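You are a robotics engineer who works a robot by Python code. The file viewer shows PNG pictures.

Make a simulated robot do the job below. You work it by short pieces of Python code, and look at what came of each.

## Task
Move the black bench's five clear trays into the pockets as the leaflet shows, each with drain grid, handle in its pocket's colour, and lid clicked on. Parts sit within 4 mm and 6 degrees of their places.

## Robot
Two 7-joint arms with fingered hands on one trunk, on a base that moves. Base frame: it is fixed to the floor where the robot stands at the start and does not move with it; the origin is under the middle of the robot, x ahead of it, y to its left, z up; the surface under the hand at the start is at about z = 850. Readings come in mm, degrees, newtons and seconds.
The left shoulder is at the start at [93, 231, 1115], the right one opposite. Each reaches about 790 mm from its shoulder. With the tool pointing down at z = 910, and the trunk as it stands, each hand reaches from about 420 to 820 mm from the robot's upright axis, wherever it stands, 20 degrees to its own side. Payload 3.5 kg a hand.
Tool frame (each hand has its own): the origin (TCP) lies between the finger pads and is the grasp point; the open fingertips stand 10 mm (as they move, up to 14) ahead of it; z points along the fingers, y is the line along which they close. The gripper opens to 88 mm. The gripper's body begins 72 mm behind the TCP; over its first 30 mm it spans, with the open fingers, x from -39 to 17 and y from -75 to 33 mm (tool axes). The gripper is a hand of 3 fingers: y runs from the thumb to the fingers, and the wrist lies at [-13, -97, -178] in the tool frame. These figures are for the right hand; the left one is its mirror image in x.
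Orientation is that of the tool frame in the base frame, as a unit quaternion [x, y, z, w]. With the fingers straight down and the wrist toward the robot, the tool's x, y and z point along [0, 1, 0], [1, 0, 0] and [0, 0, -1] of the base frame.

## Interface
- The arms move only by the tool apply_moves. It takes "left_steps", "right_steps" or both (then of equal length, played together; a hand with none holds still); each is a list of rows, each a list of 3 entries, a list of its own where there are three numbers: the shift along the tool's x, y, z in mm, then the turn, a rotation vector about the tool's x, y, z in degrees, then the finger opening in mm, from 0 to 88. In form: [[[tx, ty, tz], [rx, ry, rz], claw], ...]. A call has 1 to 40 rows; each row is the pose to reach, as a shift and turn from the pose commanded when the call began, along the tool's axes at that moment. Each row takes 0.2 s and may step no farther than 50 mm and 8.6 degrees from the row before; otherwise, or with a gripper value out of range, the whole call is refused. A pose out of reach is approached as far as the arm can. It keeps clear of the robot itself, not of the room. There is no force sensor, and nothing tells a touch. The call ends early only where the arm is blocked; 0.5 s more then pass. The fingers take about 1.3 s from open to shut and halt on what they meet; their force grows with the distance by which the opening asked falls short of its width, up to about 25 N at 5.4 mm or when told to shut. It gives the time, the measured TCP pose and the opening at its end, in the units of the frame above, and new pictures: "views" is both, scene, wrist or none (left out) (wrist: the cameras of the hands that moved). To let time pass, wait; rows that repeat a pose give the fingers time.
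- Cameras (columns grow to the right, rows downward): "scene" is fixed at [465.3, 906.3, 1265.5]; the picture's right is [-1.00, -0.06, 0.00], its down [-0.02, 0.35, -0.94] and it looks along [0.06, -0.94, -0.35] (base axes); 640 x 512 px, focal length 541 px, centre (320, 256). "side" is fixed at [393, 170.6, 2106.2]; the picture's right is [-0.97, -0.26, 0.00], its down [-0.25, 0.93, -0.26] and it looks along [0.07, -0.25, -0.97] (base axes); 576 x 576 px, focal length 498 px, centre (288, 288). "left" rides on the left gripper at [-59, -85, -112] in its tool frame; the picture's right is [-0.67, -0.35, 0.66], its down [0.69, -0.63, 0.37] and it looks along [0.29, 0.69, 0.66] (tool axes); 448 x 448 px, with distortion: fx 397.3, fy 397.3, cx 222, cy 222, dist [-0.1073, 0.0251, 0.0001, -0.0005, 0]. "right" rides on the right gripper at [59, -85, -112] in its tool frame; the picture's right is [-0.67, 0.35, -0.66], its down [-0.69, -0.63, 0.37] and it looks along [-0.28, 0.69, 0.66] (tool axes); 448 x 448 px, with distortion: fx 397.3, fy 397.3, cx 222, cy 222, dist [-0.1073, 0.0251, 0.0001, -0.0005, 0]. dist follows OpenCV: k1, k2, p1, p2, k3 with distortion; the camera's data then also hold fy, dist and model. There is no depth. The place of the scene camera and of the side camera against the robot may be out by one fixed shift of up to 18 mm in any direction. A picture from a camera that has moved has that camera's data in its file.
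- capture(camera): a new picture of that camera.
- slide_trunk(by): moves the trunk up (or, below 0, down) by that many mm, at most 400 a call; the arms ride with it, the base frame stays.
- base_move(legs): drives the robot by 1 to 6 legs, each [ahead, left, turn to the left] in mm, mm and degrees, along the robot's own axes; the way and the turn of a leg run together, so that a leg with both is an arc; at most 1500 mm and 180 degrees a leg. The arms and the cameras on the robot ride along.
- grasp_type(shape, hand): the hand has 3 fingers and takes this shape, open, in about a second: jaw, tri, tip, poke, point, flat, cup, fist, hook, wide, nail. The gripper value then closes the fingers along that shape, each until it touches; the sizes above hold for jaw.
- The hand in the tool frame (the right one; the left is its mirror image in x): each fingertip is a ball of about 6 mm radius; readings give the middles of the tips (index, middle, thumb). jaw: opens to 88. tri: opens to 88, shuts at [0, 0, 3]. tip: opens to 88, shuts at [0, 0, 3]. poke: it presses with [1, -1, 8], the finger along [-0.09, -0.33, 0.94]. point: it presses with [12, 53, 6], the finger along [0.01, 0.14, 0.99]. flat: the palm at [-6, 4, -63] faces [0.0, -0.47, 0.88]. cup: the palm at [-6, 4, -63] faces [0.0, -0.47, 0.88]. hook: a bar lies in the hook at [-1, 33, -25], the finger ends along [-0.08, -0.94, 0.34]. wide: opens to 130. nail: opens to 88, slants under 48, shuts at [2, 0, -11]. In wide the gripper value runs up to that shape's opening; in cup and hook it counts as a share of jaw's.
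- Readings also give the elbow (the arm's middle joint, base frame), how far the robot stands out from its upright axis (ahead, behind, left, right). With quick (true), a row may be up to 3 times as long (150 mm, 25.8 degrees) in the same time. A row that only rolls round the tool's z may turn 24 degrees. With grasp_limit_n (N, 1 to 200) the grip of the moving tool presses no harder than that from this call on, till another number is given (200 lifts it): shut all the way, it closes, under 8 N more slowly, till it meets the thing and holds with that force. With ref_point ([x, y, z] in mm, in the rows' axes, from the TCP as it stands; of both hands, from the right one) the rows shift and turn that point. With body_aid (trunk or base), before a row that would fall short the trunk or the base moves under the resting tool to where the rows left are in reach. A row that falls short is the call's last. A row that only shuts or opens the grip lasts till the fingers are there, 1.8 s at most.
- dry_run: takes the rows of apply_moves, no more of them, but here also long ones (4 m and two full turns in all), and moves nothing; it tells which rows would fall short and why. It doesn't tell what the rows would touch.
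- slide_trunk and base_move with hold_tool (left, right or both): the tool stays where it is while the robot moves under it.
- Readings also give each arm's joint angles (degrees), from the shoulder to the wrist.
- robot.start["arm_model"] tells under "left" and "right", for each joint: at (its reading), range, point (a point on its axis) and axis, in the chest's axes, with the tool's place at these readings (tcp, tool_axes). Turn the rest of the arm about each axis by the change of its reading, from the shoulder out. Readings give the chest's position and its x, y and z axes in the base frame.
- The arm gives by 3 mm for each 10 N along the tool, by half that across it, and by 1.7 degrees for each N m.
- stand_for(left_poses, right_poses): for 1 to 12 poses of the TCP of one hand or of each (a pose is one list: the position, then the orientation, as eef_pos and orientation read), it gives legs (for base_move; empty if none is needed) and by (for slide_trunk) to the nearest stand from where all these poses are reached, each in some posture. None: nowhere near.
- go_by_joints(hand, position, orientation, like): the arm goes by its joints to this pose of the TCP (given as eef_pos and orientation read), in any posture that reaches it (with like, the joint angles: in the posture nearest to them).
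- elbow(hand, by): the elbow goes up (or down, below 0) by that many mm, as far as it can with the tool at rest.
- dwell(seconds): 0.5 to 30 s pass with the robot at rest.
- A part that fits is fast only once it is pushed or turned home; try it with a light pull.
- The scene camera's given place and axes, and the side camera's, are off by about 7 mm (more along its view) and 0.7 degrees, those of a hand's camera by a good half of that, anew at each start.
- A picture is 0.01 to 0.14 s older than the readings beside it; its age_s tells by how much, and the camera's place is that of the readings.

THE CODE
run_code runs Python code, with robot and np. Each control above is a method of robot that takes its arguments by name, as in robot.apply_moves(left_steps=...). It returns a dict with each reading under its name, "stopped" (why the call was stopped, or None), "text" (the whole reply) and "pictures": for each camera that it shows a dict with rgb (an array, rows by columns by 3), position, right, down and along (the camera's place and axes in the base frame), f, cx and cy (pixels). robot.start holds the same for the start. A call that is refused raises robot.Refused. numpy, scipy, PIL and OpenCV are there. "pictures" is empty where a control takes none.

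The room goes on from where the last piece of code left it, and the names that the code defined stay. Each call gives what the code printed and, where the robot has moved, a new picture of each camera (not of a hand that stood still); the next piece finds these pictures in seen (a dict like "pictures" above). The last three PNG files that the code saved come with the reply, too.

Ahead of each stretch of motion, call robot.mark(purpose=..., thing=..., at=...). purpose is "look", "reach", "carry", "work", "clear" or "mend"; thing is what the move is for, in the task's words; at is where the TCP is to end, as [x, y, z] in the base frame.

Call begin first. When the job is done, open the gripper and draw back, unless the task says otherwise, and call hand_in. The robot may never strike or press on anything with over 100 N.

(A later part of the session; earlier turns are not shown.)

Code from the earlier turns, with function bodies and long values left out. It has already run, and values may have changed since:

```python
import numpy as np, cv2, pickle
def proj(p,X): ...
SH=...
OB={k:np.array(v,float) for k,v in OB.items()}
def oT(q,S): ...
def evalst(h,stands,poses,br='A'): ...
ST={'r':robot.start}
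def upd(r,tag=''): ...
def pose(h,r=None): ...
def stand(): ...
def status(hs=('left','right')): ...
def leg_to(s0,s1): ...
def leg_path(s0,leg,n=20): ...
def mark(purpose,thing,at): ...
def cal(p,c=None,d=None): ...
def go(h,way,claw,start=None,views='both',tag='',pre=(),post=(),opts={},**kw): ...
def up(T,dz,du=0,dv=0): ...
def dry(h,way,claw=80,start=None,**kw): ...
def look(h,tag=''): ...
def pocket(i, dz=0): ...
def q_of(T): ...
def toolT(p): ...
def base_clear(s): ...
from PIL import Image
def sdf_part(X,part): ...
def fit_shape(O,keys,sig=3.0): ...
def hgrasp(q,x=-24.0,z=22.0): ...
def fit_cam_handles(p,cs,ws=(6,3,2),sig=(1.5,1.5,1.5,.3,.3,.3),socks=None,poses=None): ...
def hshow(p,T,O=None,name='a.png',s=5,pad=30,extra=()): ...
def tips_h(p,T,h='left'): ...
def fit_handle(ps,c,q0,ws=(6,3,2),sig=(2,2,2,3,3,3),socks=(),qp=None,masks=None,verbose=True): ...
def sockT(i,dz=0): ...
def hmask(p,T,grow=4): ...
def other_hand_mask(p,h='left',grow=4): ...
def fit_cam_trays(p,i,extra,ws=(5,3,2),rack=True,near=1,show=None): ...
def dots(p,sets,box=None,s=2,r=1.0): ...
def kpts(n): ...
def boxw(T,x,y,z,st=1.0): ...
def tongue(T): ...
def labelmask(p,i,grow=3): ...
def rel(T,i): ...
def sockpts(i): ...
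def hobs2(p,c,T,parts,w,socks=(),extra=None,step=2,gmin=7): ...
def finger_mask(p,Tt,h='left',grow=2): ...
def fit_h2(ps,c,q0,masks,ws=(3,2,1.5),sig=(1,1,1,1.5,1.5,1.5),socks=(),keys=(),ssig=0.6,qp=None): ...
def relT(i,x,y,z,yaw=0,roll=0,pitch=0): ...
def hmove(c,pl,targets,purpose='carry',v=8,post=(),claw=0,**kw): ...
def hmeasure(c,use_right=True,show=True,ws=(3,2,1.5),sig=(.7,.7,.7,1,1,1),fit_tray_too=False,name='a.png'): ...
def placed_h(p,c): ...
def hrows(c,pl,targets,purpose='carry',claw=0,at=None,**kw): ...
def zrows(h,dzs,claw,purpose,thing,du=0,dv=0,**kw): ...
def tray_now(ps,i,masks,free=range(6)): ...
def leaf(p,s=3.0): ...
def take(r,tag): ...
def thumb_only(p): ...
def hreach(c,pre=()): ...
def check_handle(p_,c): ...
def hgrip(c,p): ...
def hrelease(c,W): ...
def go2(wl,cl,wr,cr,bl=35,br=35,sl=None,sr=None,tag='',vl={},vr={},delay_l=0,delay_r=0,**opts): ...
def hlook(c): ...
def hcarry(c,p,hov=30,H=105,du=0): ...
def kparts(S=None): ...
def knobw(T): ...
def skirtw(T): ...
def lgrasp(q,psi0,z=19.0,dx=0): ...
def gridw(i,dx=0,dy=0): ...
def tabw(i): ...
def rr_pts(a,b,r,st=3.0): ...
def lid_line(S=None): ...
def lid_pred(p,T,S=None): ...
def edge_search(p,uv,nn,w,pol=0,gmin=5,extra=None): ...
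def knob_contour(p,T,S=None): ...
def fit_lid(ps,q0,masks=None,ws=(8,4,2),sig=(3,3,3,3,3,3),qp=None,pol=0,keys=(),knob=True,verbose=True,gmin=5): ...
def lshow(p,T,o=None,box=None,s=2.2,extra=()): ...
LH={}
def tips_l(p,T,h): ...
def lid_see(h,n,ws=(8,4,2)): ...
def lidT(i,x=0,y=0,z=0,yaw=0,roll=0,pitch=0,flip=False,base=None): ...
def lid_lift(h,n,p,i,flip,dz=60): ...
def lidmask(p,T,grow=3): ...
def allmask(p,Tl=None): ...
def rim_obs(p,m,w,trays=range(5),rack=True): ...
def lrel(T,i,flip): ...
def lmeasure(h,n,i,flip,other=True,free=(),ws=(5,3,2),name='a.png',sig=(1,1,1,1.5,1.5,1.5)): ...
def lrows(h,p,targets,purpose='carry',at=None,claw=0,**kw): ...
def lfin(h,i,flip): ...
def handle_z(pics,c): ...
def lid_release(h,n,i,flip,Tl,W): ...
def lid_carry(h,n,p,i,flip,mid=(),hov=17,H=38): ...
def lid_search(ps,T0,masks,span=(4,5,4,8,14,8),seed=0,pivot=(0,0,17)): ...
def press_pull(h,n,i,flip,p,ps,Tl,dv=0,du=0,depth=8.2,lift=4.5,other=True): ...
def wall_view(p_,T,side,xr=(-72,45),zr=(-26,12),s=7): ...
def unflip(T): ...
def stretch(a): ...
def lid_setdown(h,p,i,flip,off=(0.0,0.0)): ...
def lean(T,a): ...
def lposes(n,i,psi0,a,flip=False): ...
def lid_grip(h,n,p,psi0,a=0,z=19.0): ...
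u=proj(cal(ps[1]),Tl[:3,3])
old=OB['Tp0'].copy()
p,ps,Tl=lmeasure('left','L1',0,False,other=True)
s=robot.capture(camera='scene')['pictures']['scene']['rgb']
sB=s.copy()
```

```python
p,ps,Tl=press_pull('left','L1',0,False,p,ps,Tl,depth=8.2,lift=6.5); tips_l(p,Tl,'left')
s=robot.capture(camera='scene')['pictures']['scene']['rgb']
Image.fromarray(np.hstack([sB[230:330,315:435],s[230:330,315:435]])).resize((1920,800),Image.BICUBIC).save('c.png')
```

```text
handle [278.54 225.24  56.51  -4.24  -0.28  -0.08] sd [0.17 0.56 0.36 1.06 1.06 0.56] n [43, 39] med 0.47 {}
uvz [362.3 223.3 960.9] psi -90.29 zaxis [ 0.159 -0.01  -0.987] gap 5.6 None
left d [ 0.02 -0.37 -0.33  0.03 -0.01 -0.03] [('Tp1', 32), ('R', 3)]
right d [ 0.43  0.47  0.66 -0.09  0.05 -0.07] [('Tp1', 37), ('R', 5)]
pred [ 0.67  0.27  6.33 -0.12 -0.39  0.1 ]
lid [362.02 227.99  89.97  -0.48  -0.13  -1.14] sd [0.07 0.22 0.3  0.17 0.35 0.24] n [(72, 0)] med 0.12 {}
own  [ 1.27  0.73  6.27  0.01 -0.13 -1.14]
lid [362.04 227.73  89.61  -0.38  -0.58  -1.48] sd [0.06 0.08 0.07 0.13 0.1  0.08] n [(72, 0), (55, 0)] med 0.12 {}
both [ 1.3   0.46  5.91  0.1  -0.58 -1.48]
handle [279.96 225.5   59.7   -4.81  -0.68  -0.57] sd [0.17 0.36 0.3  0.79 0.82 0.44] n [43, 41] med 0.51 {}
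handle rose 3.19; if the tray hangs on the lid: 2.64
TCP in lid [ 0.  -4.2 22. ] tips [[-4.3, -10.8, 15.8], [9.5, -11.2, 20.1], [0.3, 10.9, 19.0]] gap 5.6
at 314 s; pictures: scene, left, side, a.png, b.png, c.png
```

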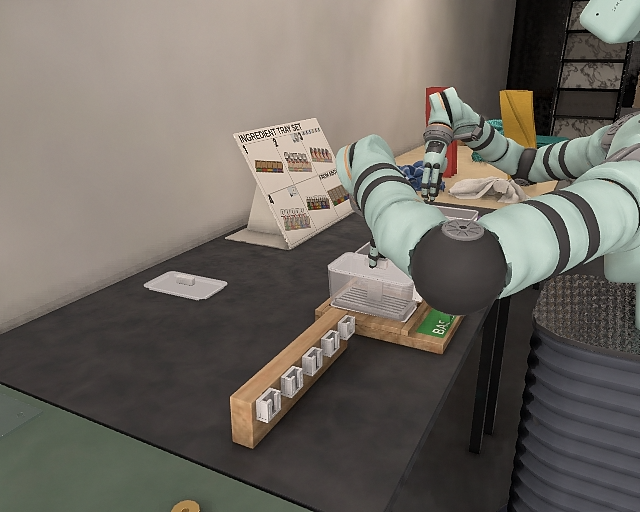

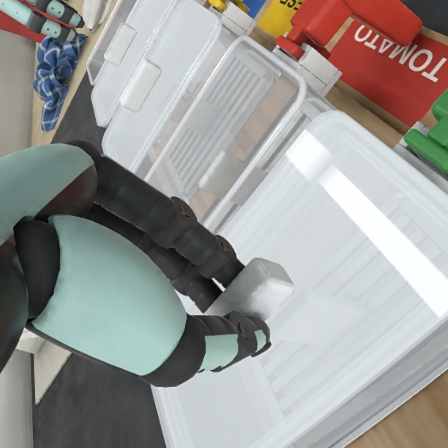

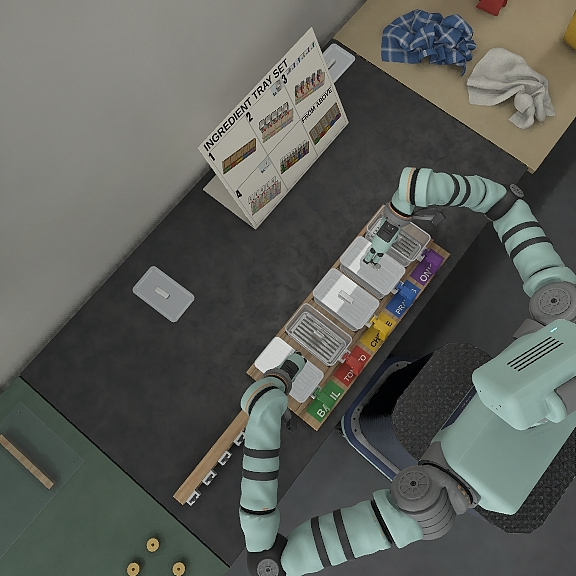

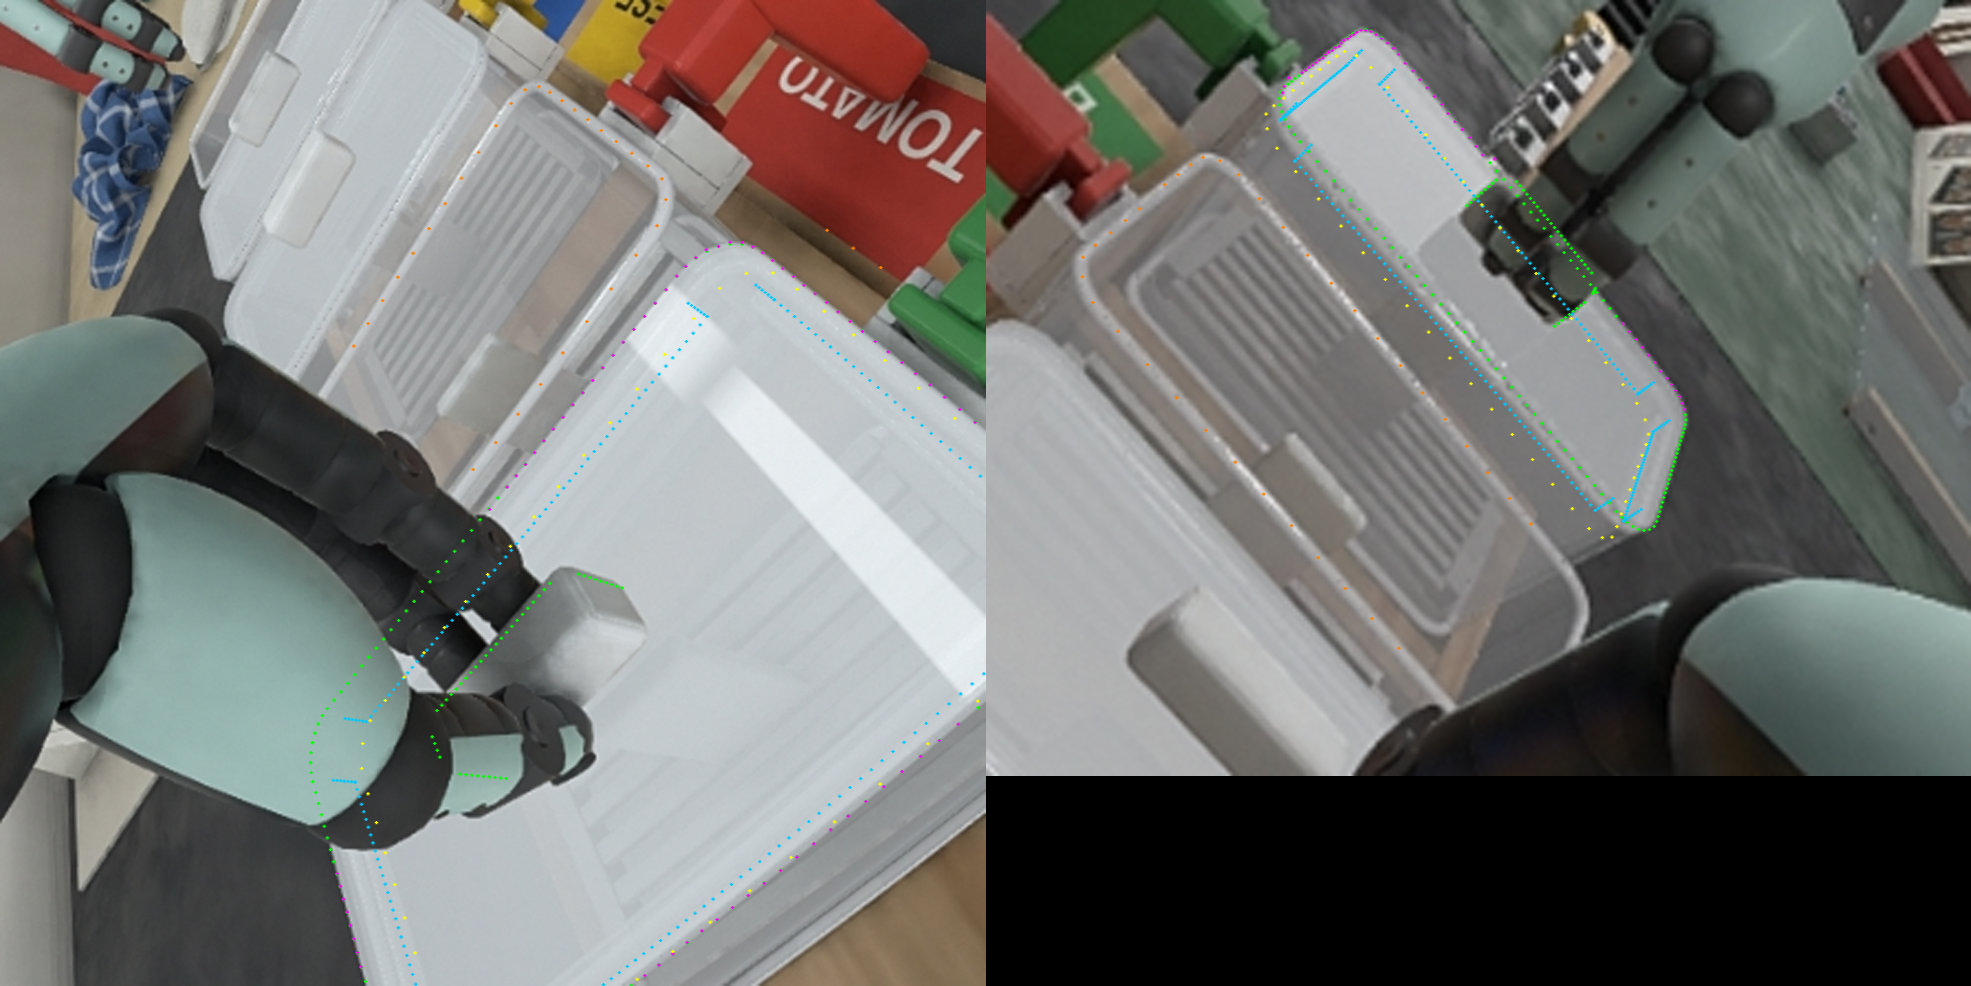

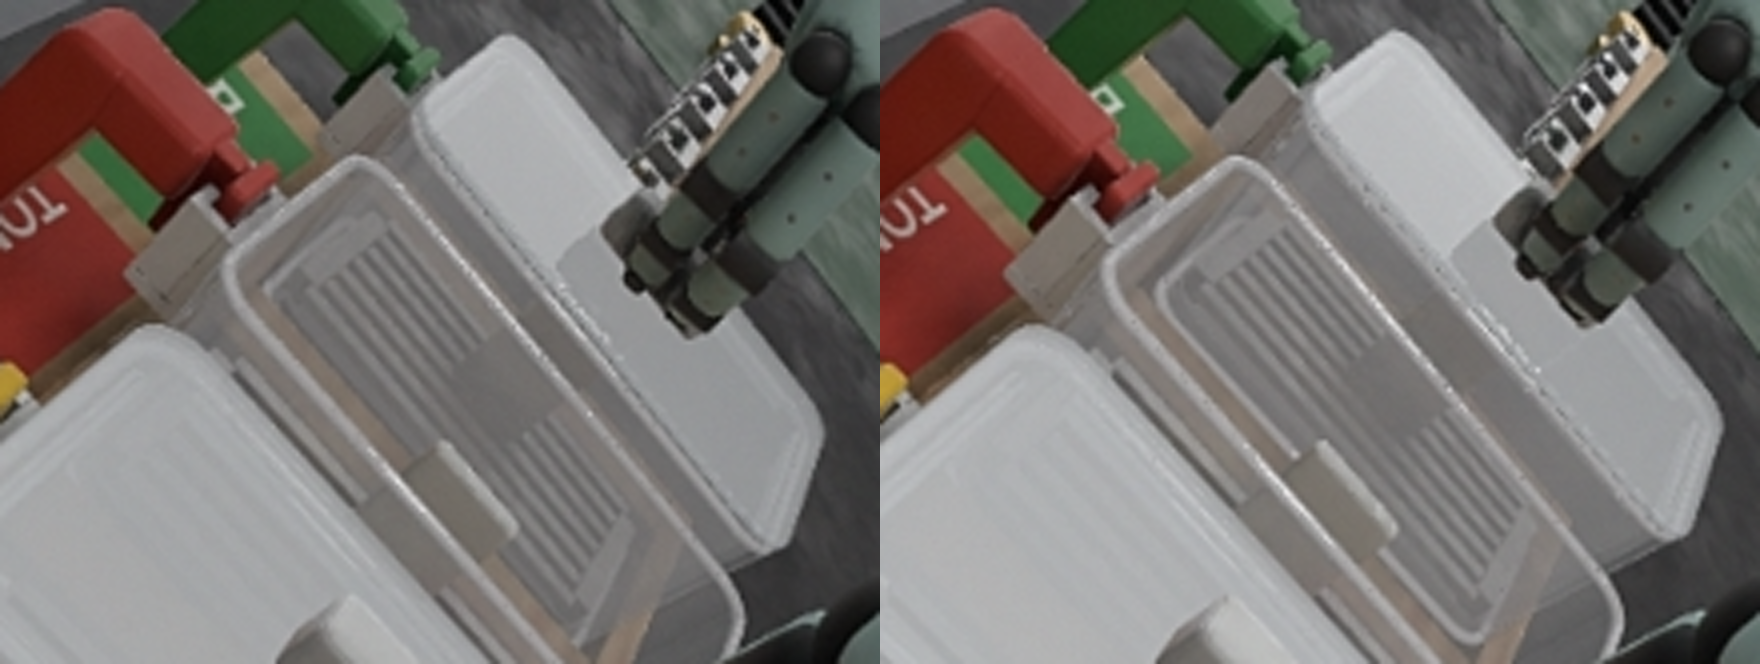

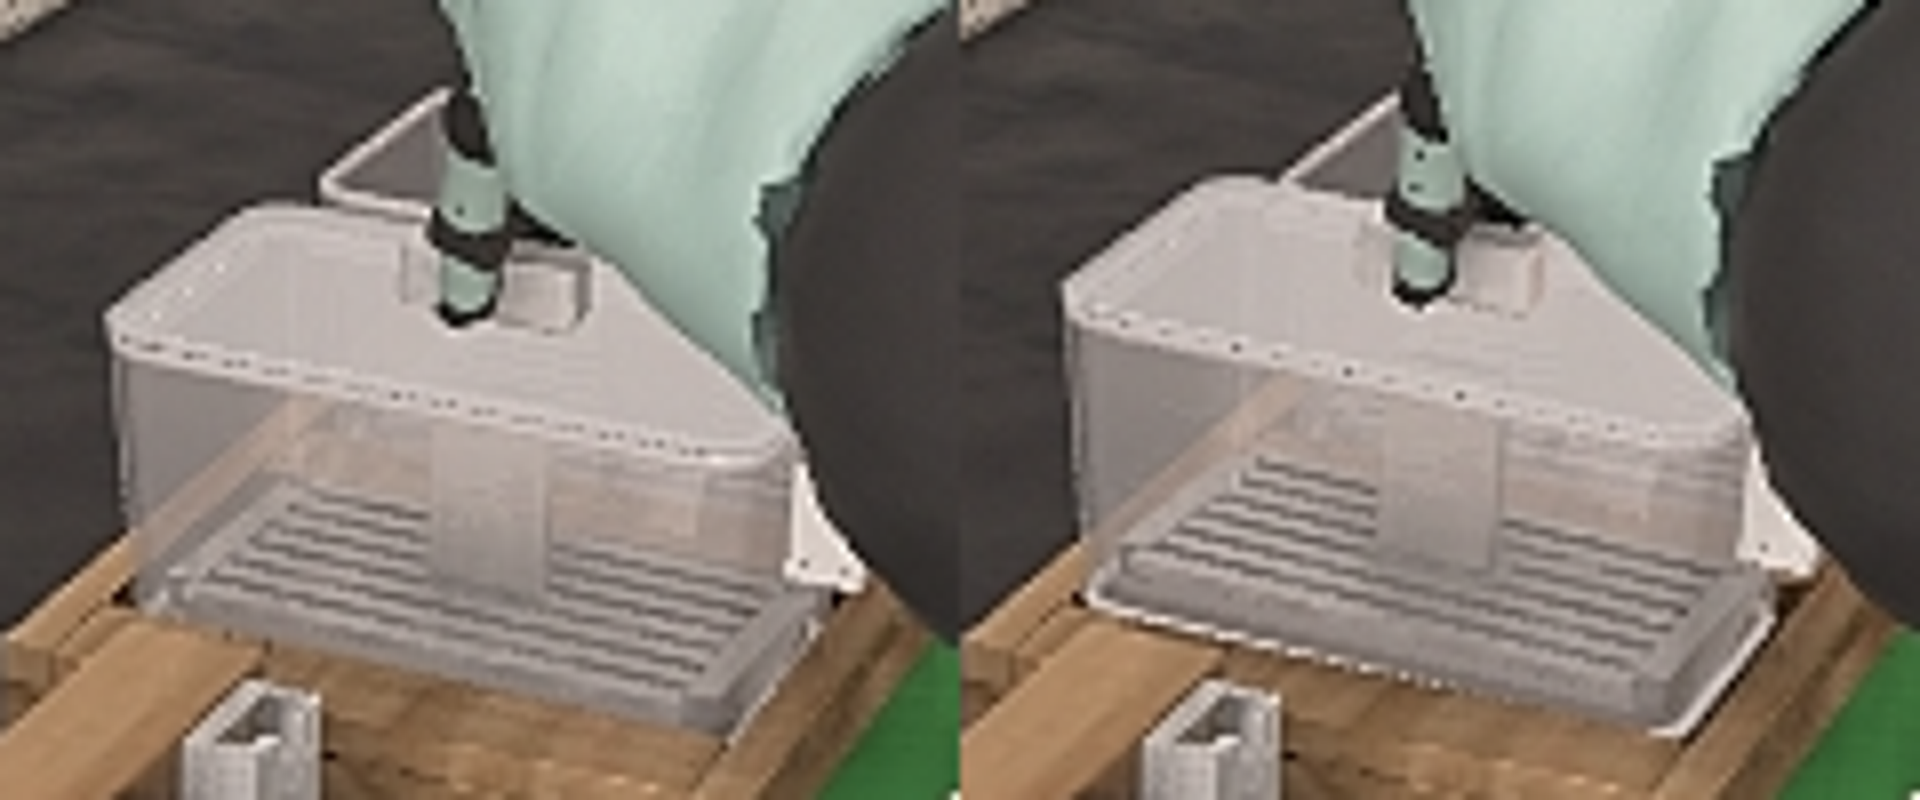

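```python
lid_setdown('left',p,0,False)
p,ps,Tl=lmeasure('left','L1',0,False,other=True); tips_l(p,Tl,'left')
print('lid vs pocket',np.round(q_of(Tl),2),np.round(q_of(pocket(0,0)),2))
s=robot.capture(camera='scene')['pictures']['scene']['rgb']
Image.fromarray(np.hstack([sB[230:330,315:435],s[230:330,315:435]])).resize((1920,800),Image.BICUBIC).save('c.png')
```

```text
uvz [361.2 221.7 954.1] psi -90.35 zaxis [ 0.135 -0.005 -0.991] gap 5.3 None
left d [ 0.7  -0.27 -0.19  0.    0.06 -0.02] [('Tp1', 30), ('R', 3)]
right d [ 0.41  0.37  0.87 -0.09  0.05 -0.05] [('Tp1', 37), ('R', 6)]
pred [-0.28 -1.81 -0.27  0.12 -0.14 -0.09]
lid [361.87 225.59  84.11   0.45  -0.37   0.09] sd [0.06 0.23 0.31 0.16 0.36 0.24] n [(71, 0)] med 0.09 {}
own  [ 1.14 -1.68  0.41  0.93 -0.37  0.09]
lid [361.82 225.49  83.96   0.51  -0.54  -0.03] sd [0.06 0.08 0.07 0.13 0.09 0.08] n [(71, 0), (57, 0)] med 0.17 {}
both [ 1.1  -1.78  0.26  0.99 -0.54 -0.03]
TCP in lid [-1.4 -4.4 21.4] tips [[-5.1, -10.1, 18.7], [9.5, -10.6, 20.4], [0.0, 10.9, 18.4]] gap 5.3
lid vs pocket [361.82 225.49  83.96   0.51  -0.54  -0.03] [360.94 225.58  17.98  -0.28   0.     0.  ]
at 315 s; pictures: scene, left, side, a.png, c.png
```

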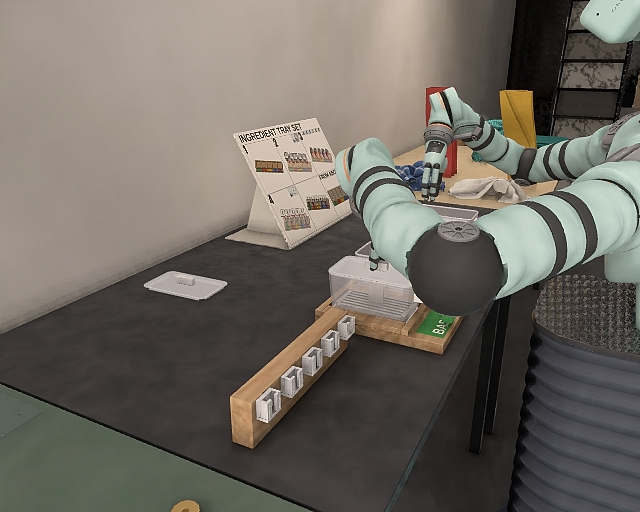

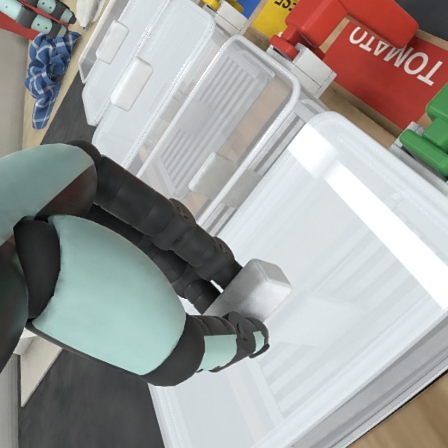

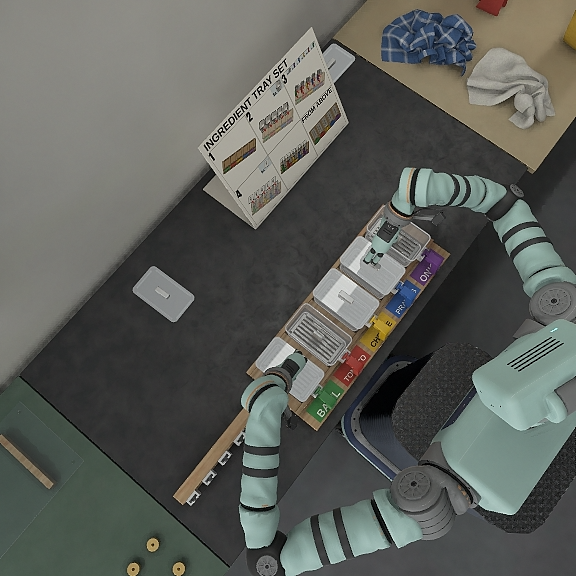

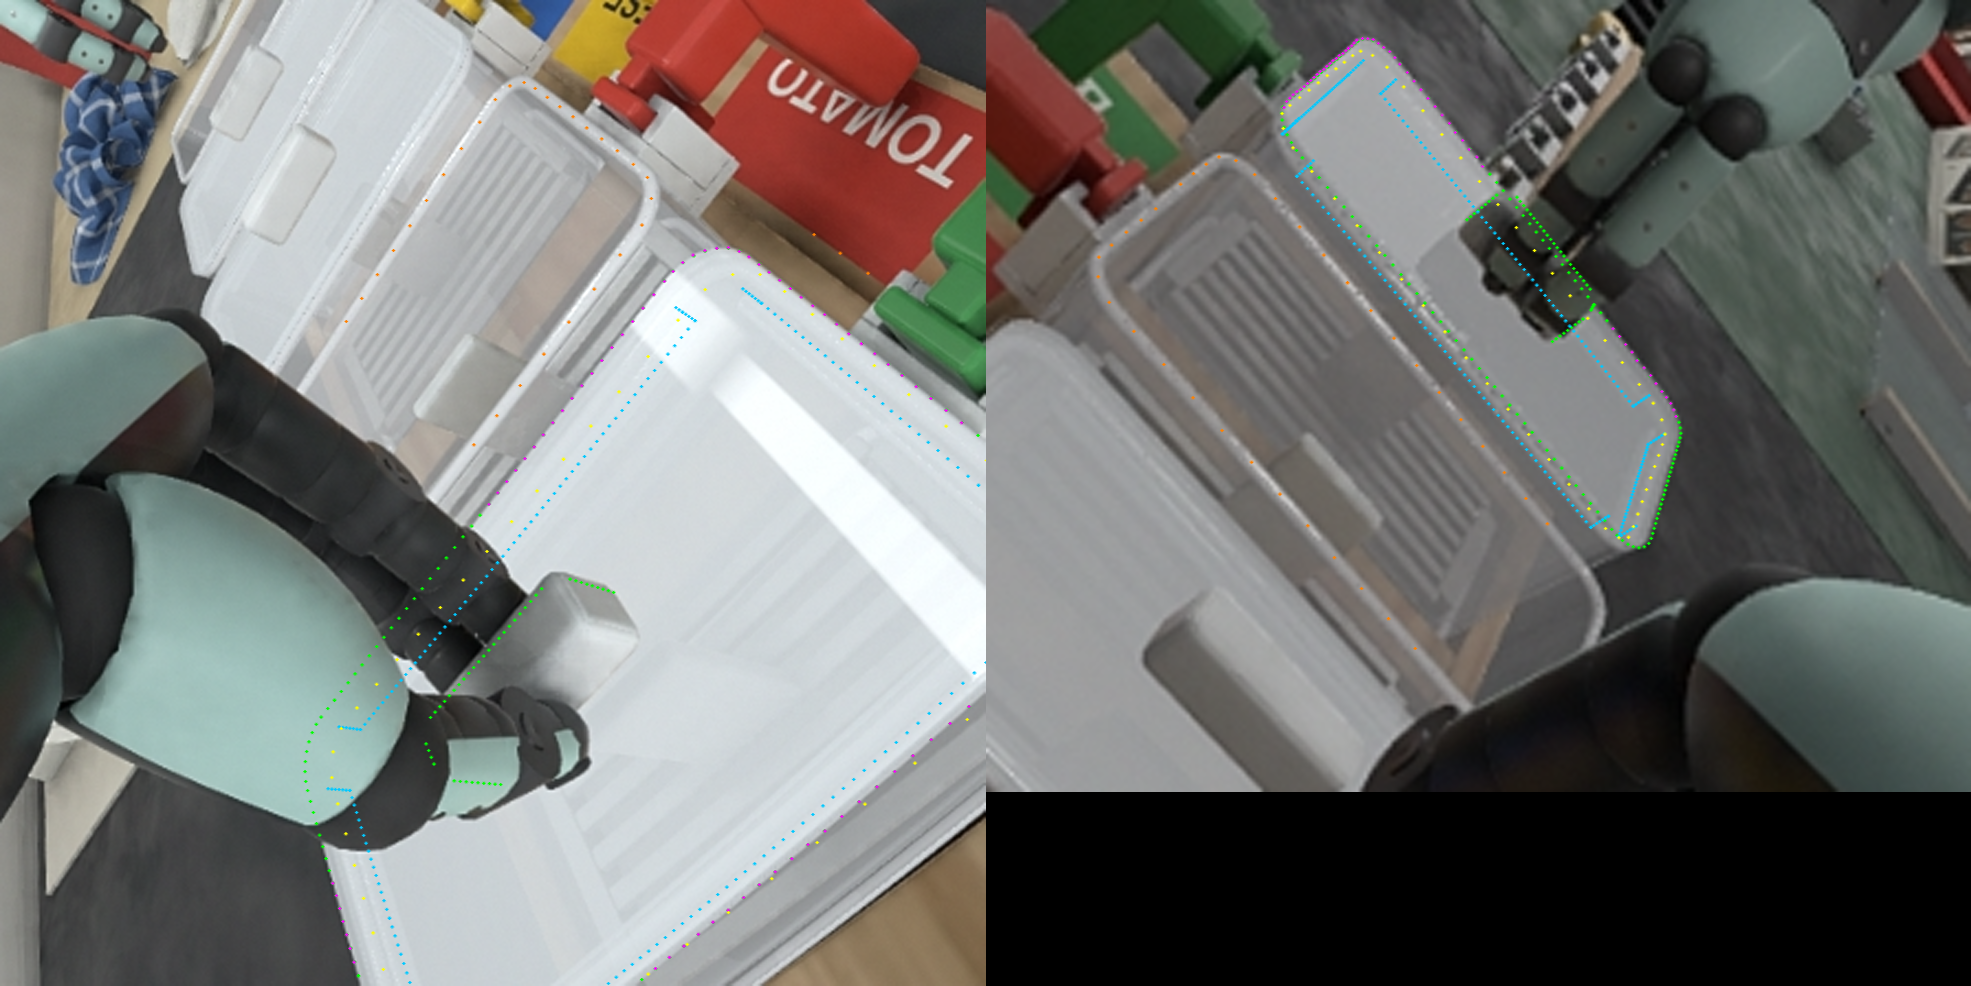

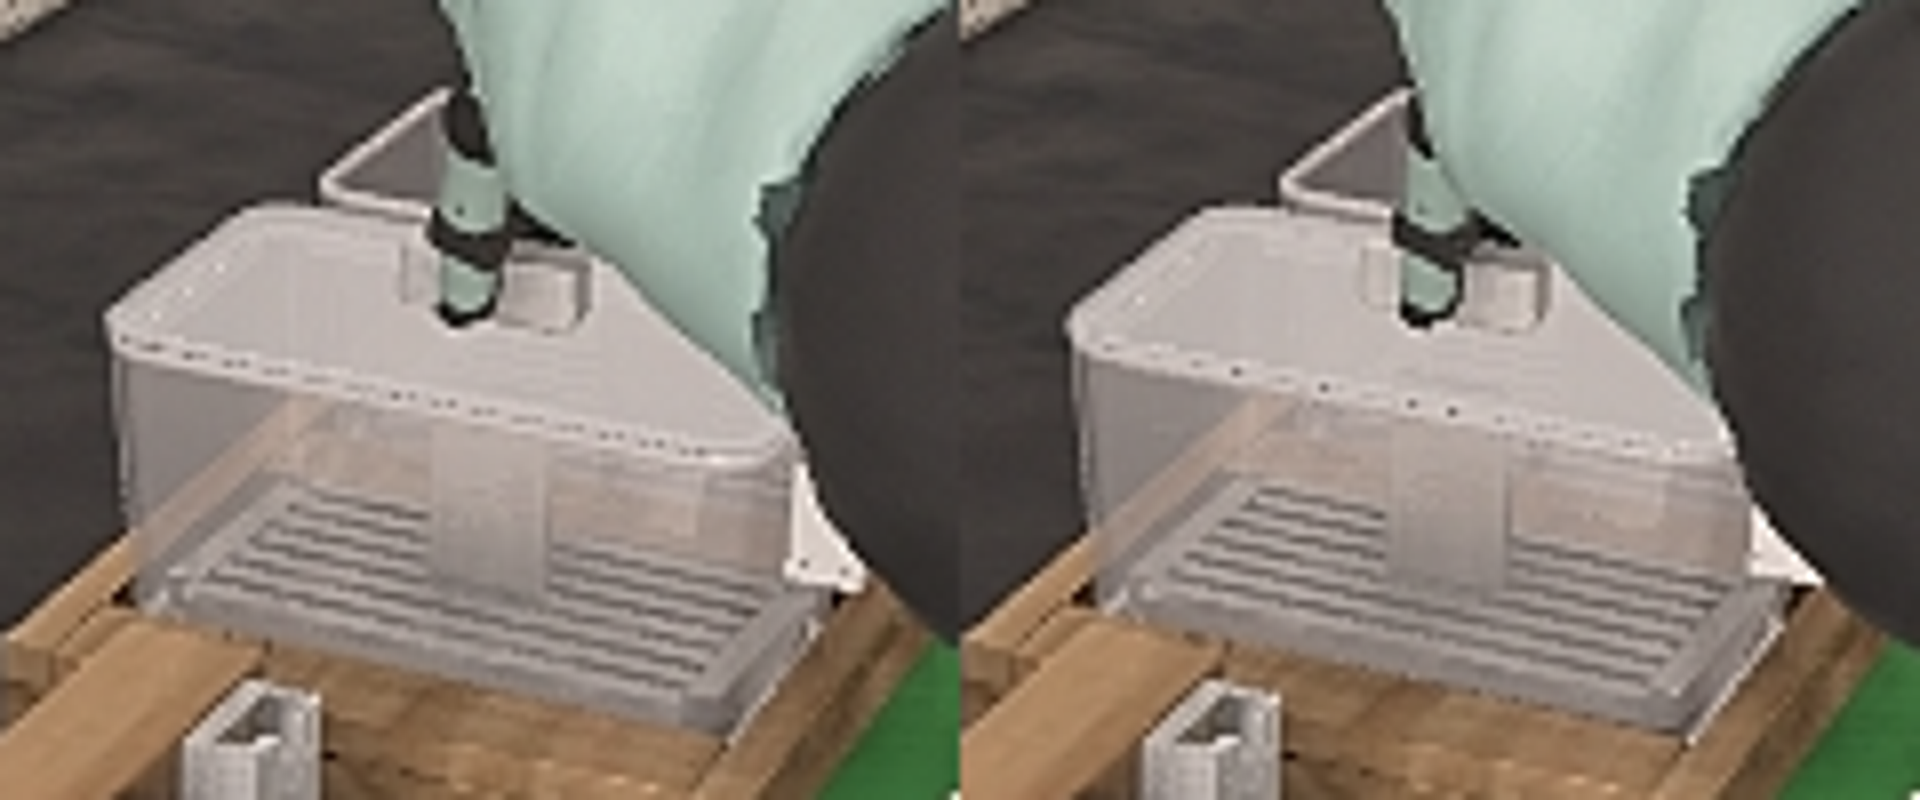

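```python
S_=[(-35,345,-35,30),(-35,360,-37,30),(-35,380,-38,30),(-40,360,-38,30)]
for a in (6,8,10):
    Q,M=evalst('left',S_,lposes('L3',1,-90,a)); print(a)
    for s,m,q in zip(S_,M,Q): print('   ',s,np.round(m,0),round(base_clear(s[:3]),0), np.round(q[1]))
S=(-35,360,-37); leg=leg_to(stand(),S); print(np.round(leg,1)); print([ (np.round(s,0).tolist(),round(base_clear(s))) for s in leg_path(stand(),leg,n=8)])
print(ST['r']['stands out'])
```

```text
6
    (-35, 345, -35, 30) [24. 17. 27. 22. 22.] 141.0 [ 75.  44. -31.  19. 113. -83. -53.]
    (-35, 360, -37, 30) [28. 23. 30. 23. 23.] 132.0 [ 72.  47. -32.  25. 114. -82. -49.]
    (-35, 380, -38, 30) [26. 21. 29. 26. 26.] 118.0 [ 74.  45. -32.  23. 113. -81. -50.]
    (-40, 360, -38, 30) [25. 20. 28. 23. 22.] 137.0 [ 73.  47. -30.  22. 114. -82. -51.]
8
    (-35, 345, -35, 30) [31. 27. 33. 21. 21.] 141.0 [ 71.  47. -33.  29. 114. -80. -50.]
    (-35, 360, -37, 30) [34. 31. 36. 22. 22.] 132.0 [ 69.  49. -34.  33. 115. -78. -47.]
    (-35, 380, -38, 30) [32. 29. 35. 25. 25.] 118.0 [ 71.  48. -35.  31. 114. -77. -47.]
    (-40, 360, -38, 30) [32. 29. 34. 22. 22.] 137.0 [ 69.  50. -33.  31. 115. -79. -48.]
10
    (-35, 345, -35, 30) [36. 33. 38. 20. 20.] 141.0 [ 69.  49. -36.  35. 114. -76. -48.]
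    (-35, 360, -37, 30) [38. 36. 40. 21. 21.] 132.0 [ 68.  52. -37.  38. 115. -74. -46.]
    (-35, 380, -38, 30) [37. 34. 39. 24. 24.] 118.0 [ 69.  51. -38.  36. 114. -74. -46.]
    (-40, 360, -38, 30) [37. 34. 39. 21. 21.] 137.0 [ 67.  52. -36.  36. 115. -75. -47.]
[-61.5 317.5 -34.1]
[([-85.0, 46.0, -3.0], 361), ([-89.0, 91.0, -8.0], 330), ([-90.0, 138.0, -13.0], 298), ([-87.0, 184.0, -18.0], 266), ([-79.0, 229.0, -22.0], 234), ([-68.0, 274.0, -27.0], 202), ([-53.0, 318.0, -32.0], 168), ([-35.0, 360.0, -37.0], 132)]
[521.0, 264.0, 571.0, 496.0]
at 315 s; pictures: none, as the robot has not moved
```

```python
T0=pose('left'); Wm=up(T0,56)
G3=lean(lgrasp(np.r_[OB['L3'][:2],0,OB['L3'][3]],-90,z=20),8)
r=dry('left',[Wm],30)
if 'every row' in r['text']:
    lid_release('left','L1',0,False,Tl,Wm)
    go('left',[up(pose('left'),56)],30,v=30,v0=10,v1=12,views=None)
    mark('reach','lid',G3[:3,3])
    r=robot.base_move(legs=[[float(x) for x in leg_to(stand(),(-35,362,-37))]]); upd(r); print(r['stopped']); status()
    r=dry('left',[up(G3,90),up(G3,25),G3],30,blend=[45,0])
```

```text
dry 4 rows: every row is in reach
gap after opening 28.5
3 rows; end uvz [ 360.5  220.4 1011.3] psi -90.21 zaxis [ 0.133 -0.003 -0.991] gap 27.8 | err [-0.5 -0.6  1.1] 0.21 deg q [ 59.  77. -32. 119. 133. -82. -14.]
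None
t 320.2 stand [-36.4 366.5 -36.4] chest [121.6, 327.4, 1128.5] trunk [-206.0, 248.0]
left uvz [ 430.1  260.6 1010.6] psi -123.99 zaxis [ 0.111 -0.074 -0.991] gap 27.8 q [59.3, 77.3, -32.4, 118.7, 132.8, -82.2, -13.7] elbow [ 448.  630. 1116.]
right uvz [ 244.8  -19.2 1000.3] psi 56.12 zaxis [ 0.006  0.003 -1.   ] gap 28.3 q [58.9, 50.6, -22.3, 108.6, 133.8, -111.3, 4.8] elbow [ -45. -152. 1034.]
dry 12 rows: every row is in reach
at 320 s; pictures: scene, right, left, side
```

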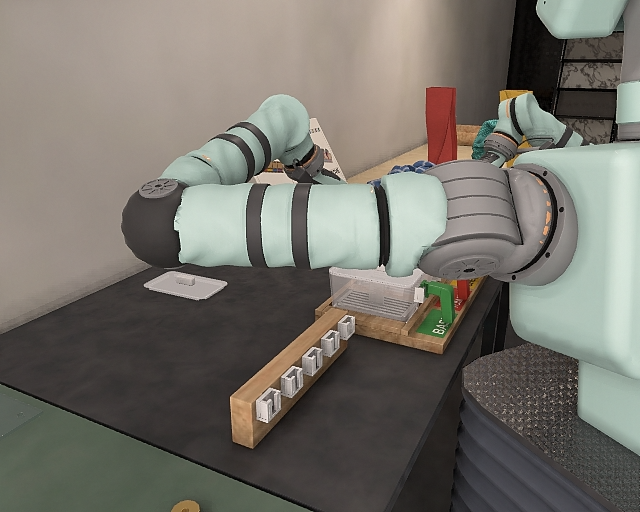

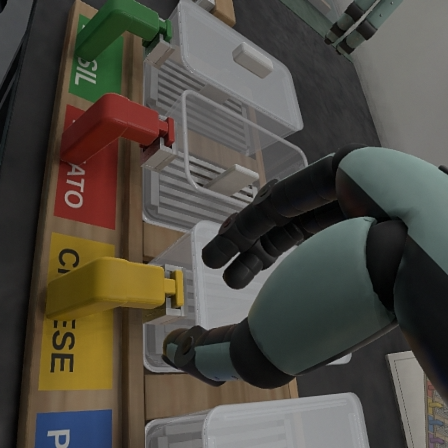

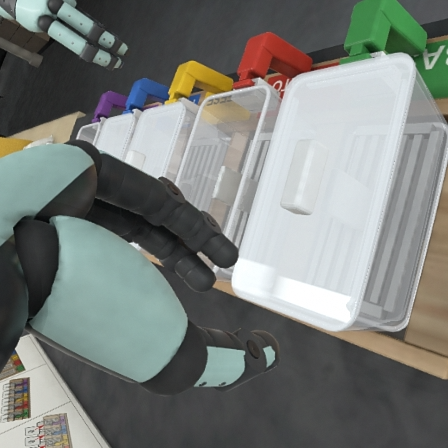

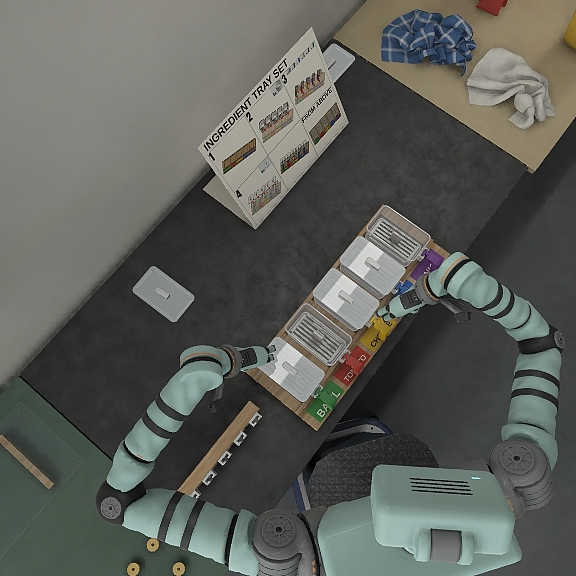

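```python
pR3=look('right'); pL3=look('left')
mark('reach','lid',G3[:3,3])
go('left',[up(G3,85),up(G3,25)],30,blend=[50],v=44,v0=14,v1=8,tag='L3 hover')
p=lid_see('left','L3',ws=(12,6,3,2)); print(np.round(OB['L3'],2)); status()
```

```text
11 rows; end uvz [749.4 271.4 895.4] psi -88.22 zaxis [ 0.138  0.004 -0.99 ] gap 27.9 | err [3.7 0.9 1.1] 0.09 deg q [ 73.  49. -36.  31. 116. -81. -46.]
lid [747.07 270.32   0.03   1.82  -0.07   0.01] sd [0.07 0.1  0.16 0.14 0.14 0.15] n [(88, 0)] med 0.07 {}
TCP in lid [ 2.1  0.6 45.2] tips [[-2.1, -20.9, 40.2], [11.6, -20.4, 43.0], [3.1, 22.9, 41.8]] gap 27.9
[747.07 270.32   0.03   1.82  -0.07   0.01]
t 322.9 stand [-36.6 366.2 -36.4] chest [123.9, 326.7, 1127.2] trunk [-206.0, 248.0]
left uvz [749.4 271.4 895.4] psi -88.22 zaxis [ 0.138  0.004 -0.99 ] gap 27.9 q [72.9, 49.1, -35.8, 30.7, 115.9, -80.7, -46.0] elbow [ 464.  481. 1082.]
right uvz [ 245.   -15.6 1000.1] psi 56.11 zaxis [ 0.004  0.002 -1.   ] gap 28.3 q [59.0, 50.6, -22.3, 108.9, 133.8, -111.2, 5.0] elbow [ -46. -153. 1036.]
at 323 s; pictures: scene, left, side, a.png
```

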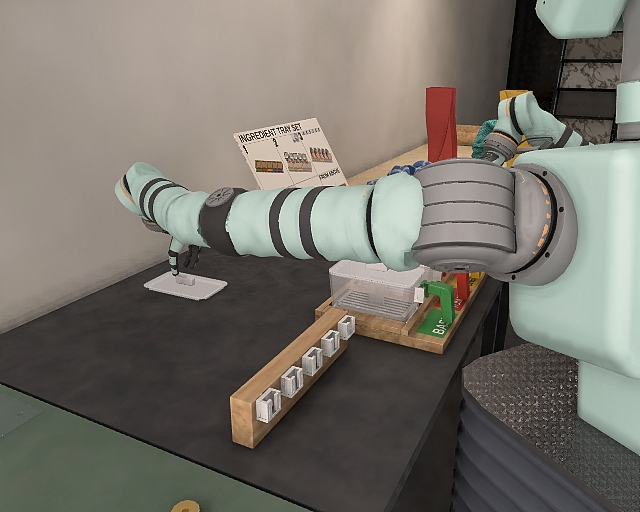

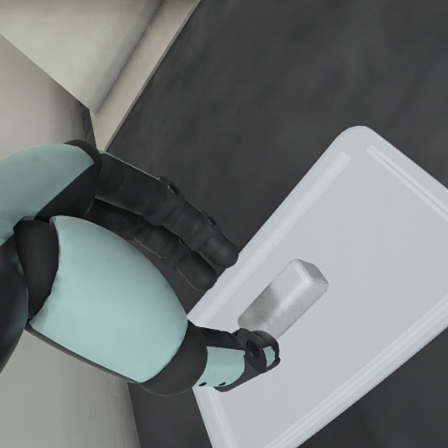

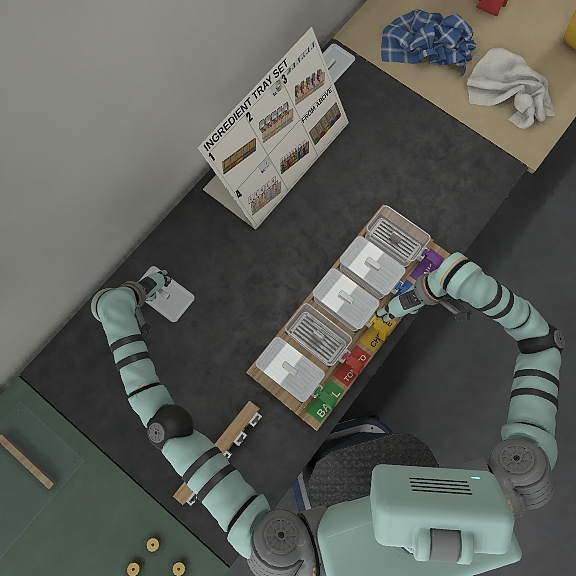

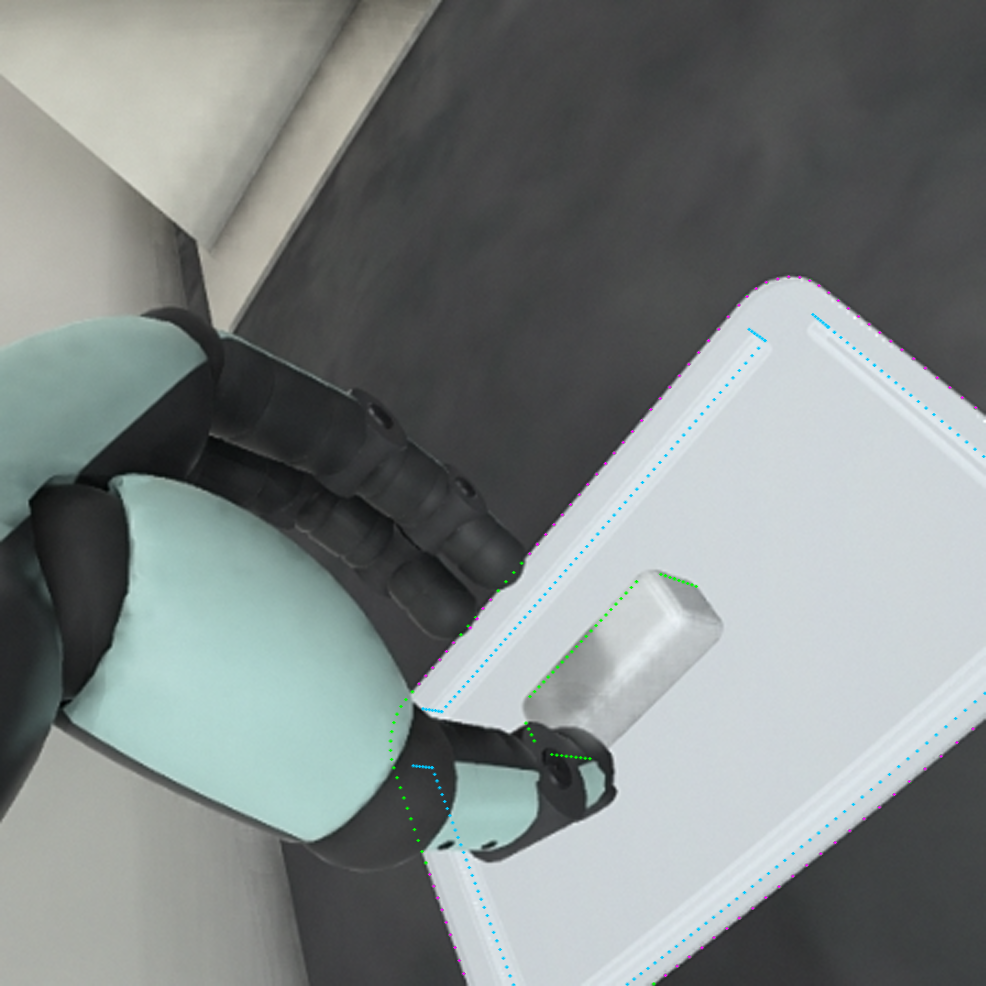

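```python
p=lid_grip('left','L3',p,-90,a=8,z=20.0)
```

```text
dry 3 rows: every row is in reach
7 rows; end uvz [744.6 268.6 870.1] psi -88.24 zaxis [ 0.139 -0.001 -0.99 ] gap 7.9 | err [-2.5 -1.8  0.5] 0.34 deg q [ 71.  48. -35.  31. 115. -78. -48.]
lid [746.19 271.43  -0.98   2.05  -0.1    0.04] sd [0.06 0.22 0.28 0.15 0.32 0.22] n [(75, 0)] med 0.07 {}
TCP in lid [-2.  -2.5 21.5] tips [[-7.2, -10.7, 17.1], [7.3, -10.3, 19.2], [-2.1, 11.0, 19.6]] gap 7.9
at 326 s; pictures: scene, left, side, a.png
```

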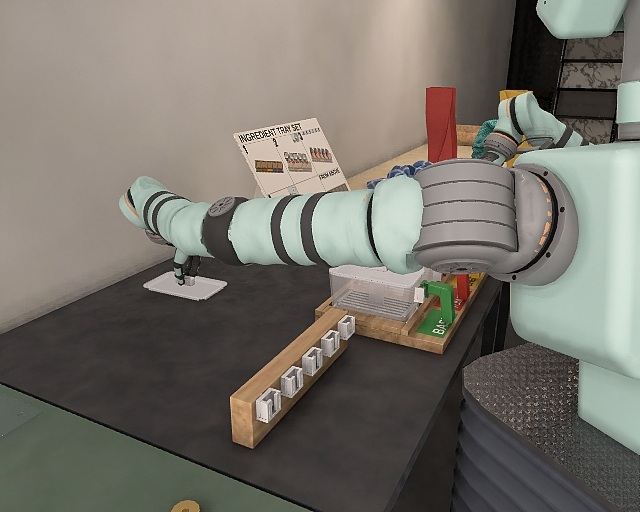

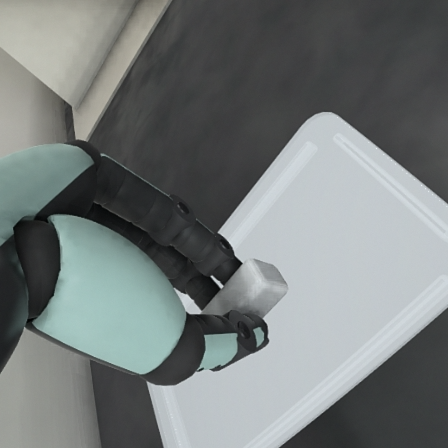

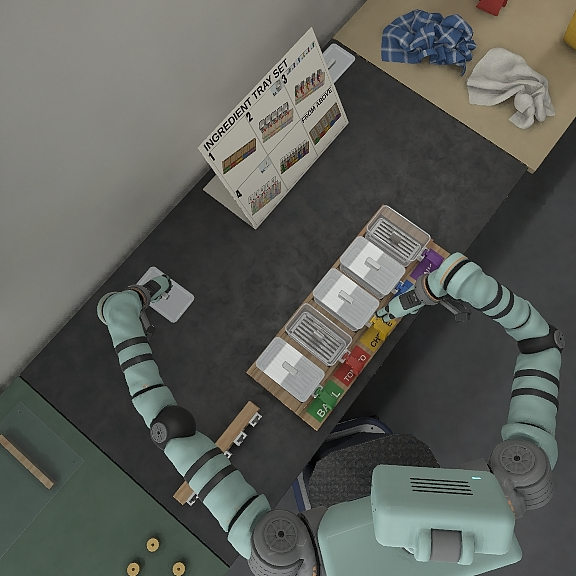

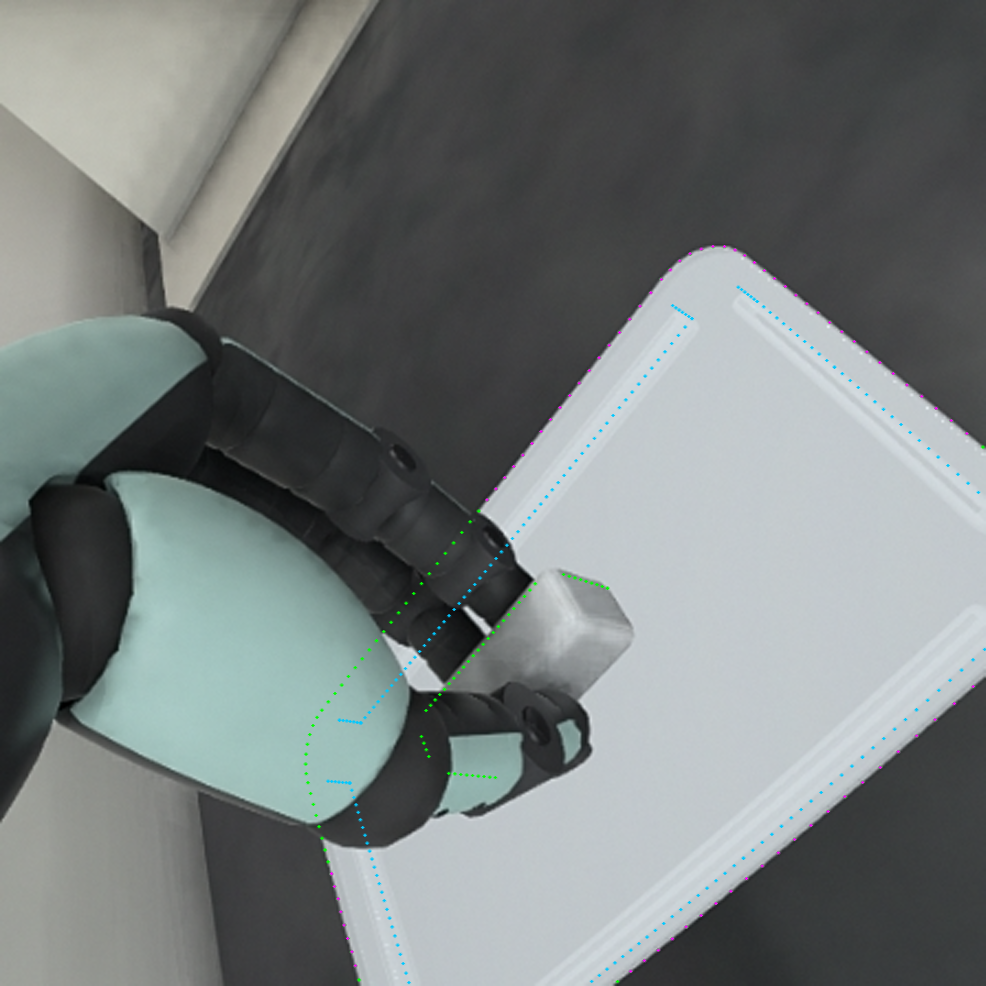

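```python
h='left'; Tt=toolT(p); Hi=np.linalg.inv(LH[h]); F38=lidT(1,z=38)@Hi
Wm=up(F38,0,190,40); way=[up(Tt,70),Wm]
r=dry(h,way+[F38,lidT(1)@Hi],0,start=Tt,blend=[45,0,10])
if 'every row' in r['text']:
    mark('carry','lid',lfin(h,1,False))
    go(h,way,0,start=Tt,blend=[45],v=40,v0=7,v1=14,tag='L3 lifted'); p=ST['pics'][h]
    q,O=fit_lid([p],q_of(toolT(p)@LH[h]),ws=(14,8,4,2),sig=(3,3,3,5,5,5),pol=1,knob=False); OB['L3']=q; tips_l(p,oT(q,SH),h)
    LH[h]=np.linalg.inv(toolT(p))@oT(q,SH); Image.fromarray(lshow(p,oT(q,SH),O[0])).save('a.png')
```

```text
dry 15 rows: every row is in reach
10 rows; end uvz [546.1 154.7 993.2] psi -90.69 zaxis [ 0.138  0.001 -0.99 ] gap 6.9 | err [-0.6  0.   0.7] 0.37 deg q [ 74.  60. -46.  94. 105. -78.  12.]
lid [548.32 158.46 122.06   1.1    1.88   1.75] sd [0.06 0.26 0.32 0.14 0.34 0.22] n [(76, 0)] med 0.07 {}
TCP in lid [-2.6 -2.6 21.5] tips [[-6.9, -10.1, 16.2], [7.7, -9.8, 19.1], [-2.2, 10.9, 19.2]] gap 6.9
at 328 s; pictures: scene, left, side, a.png
```

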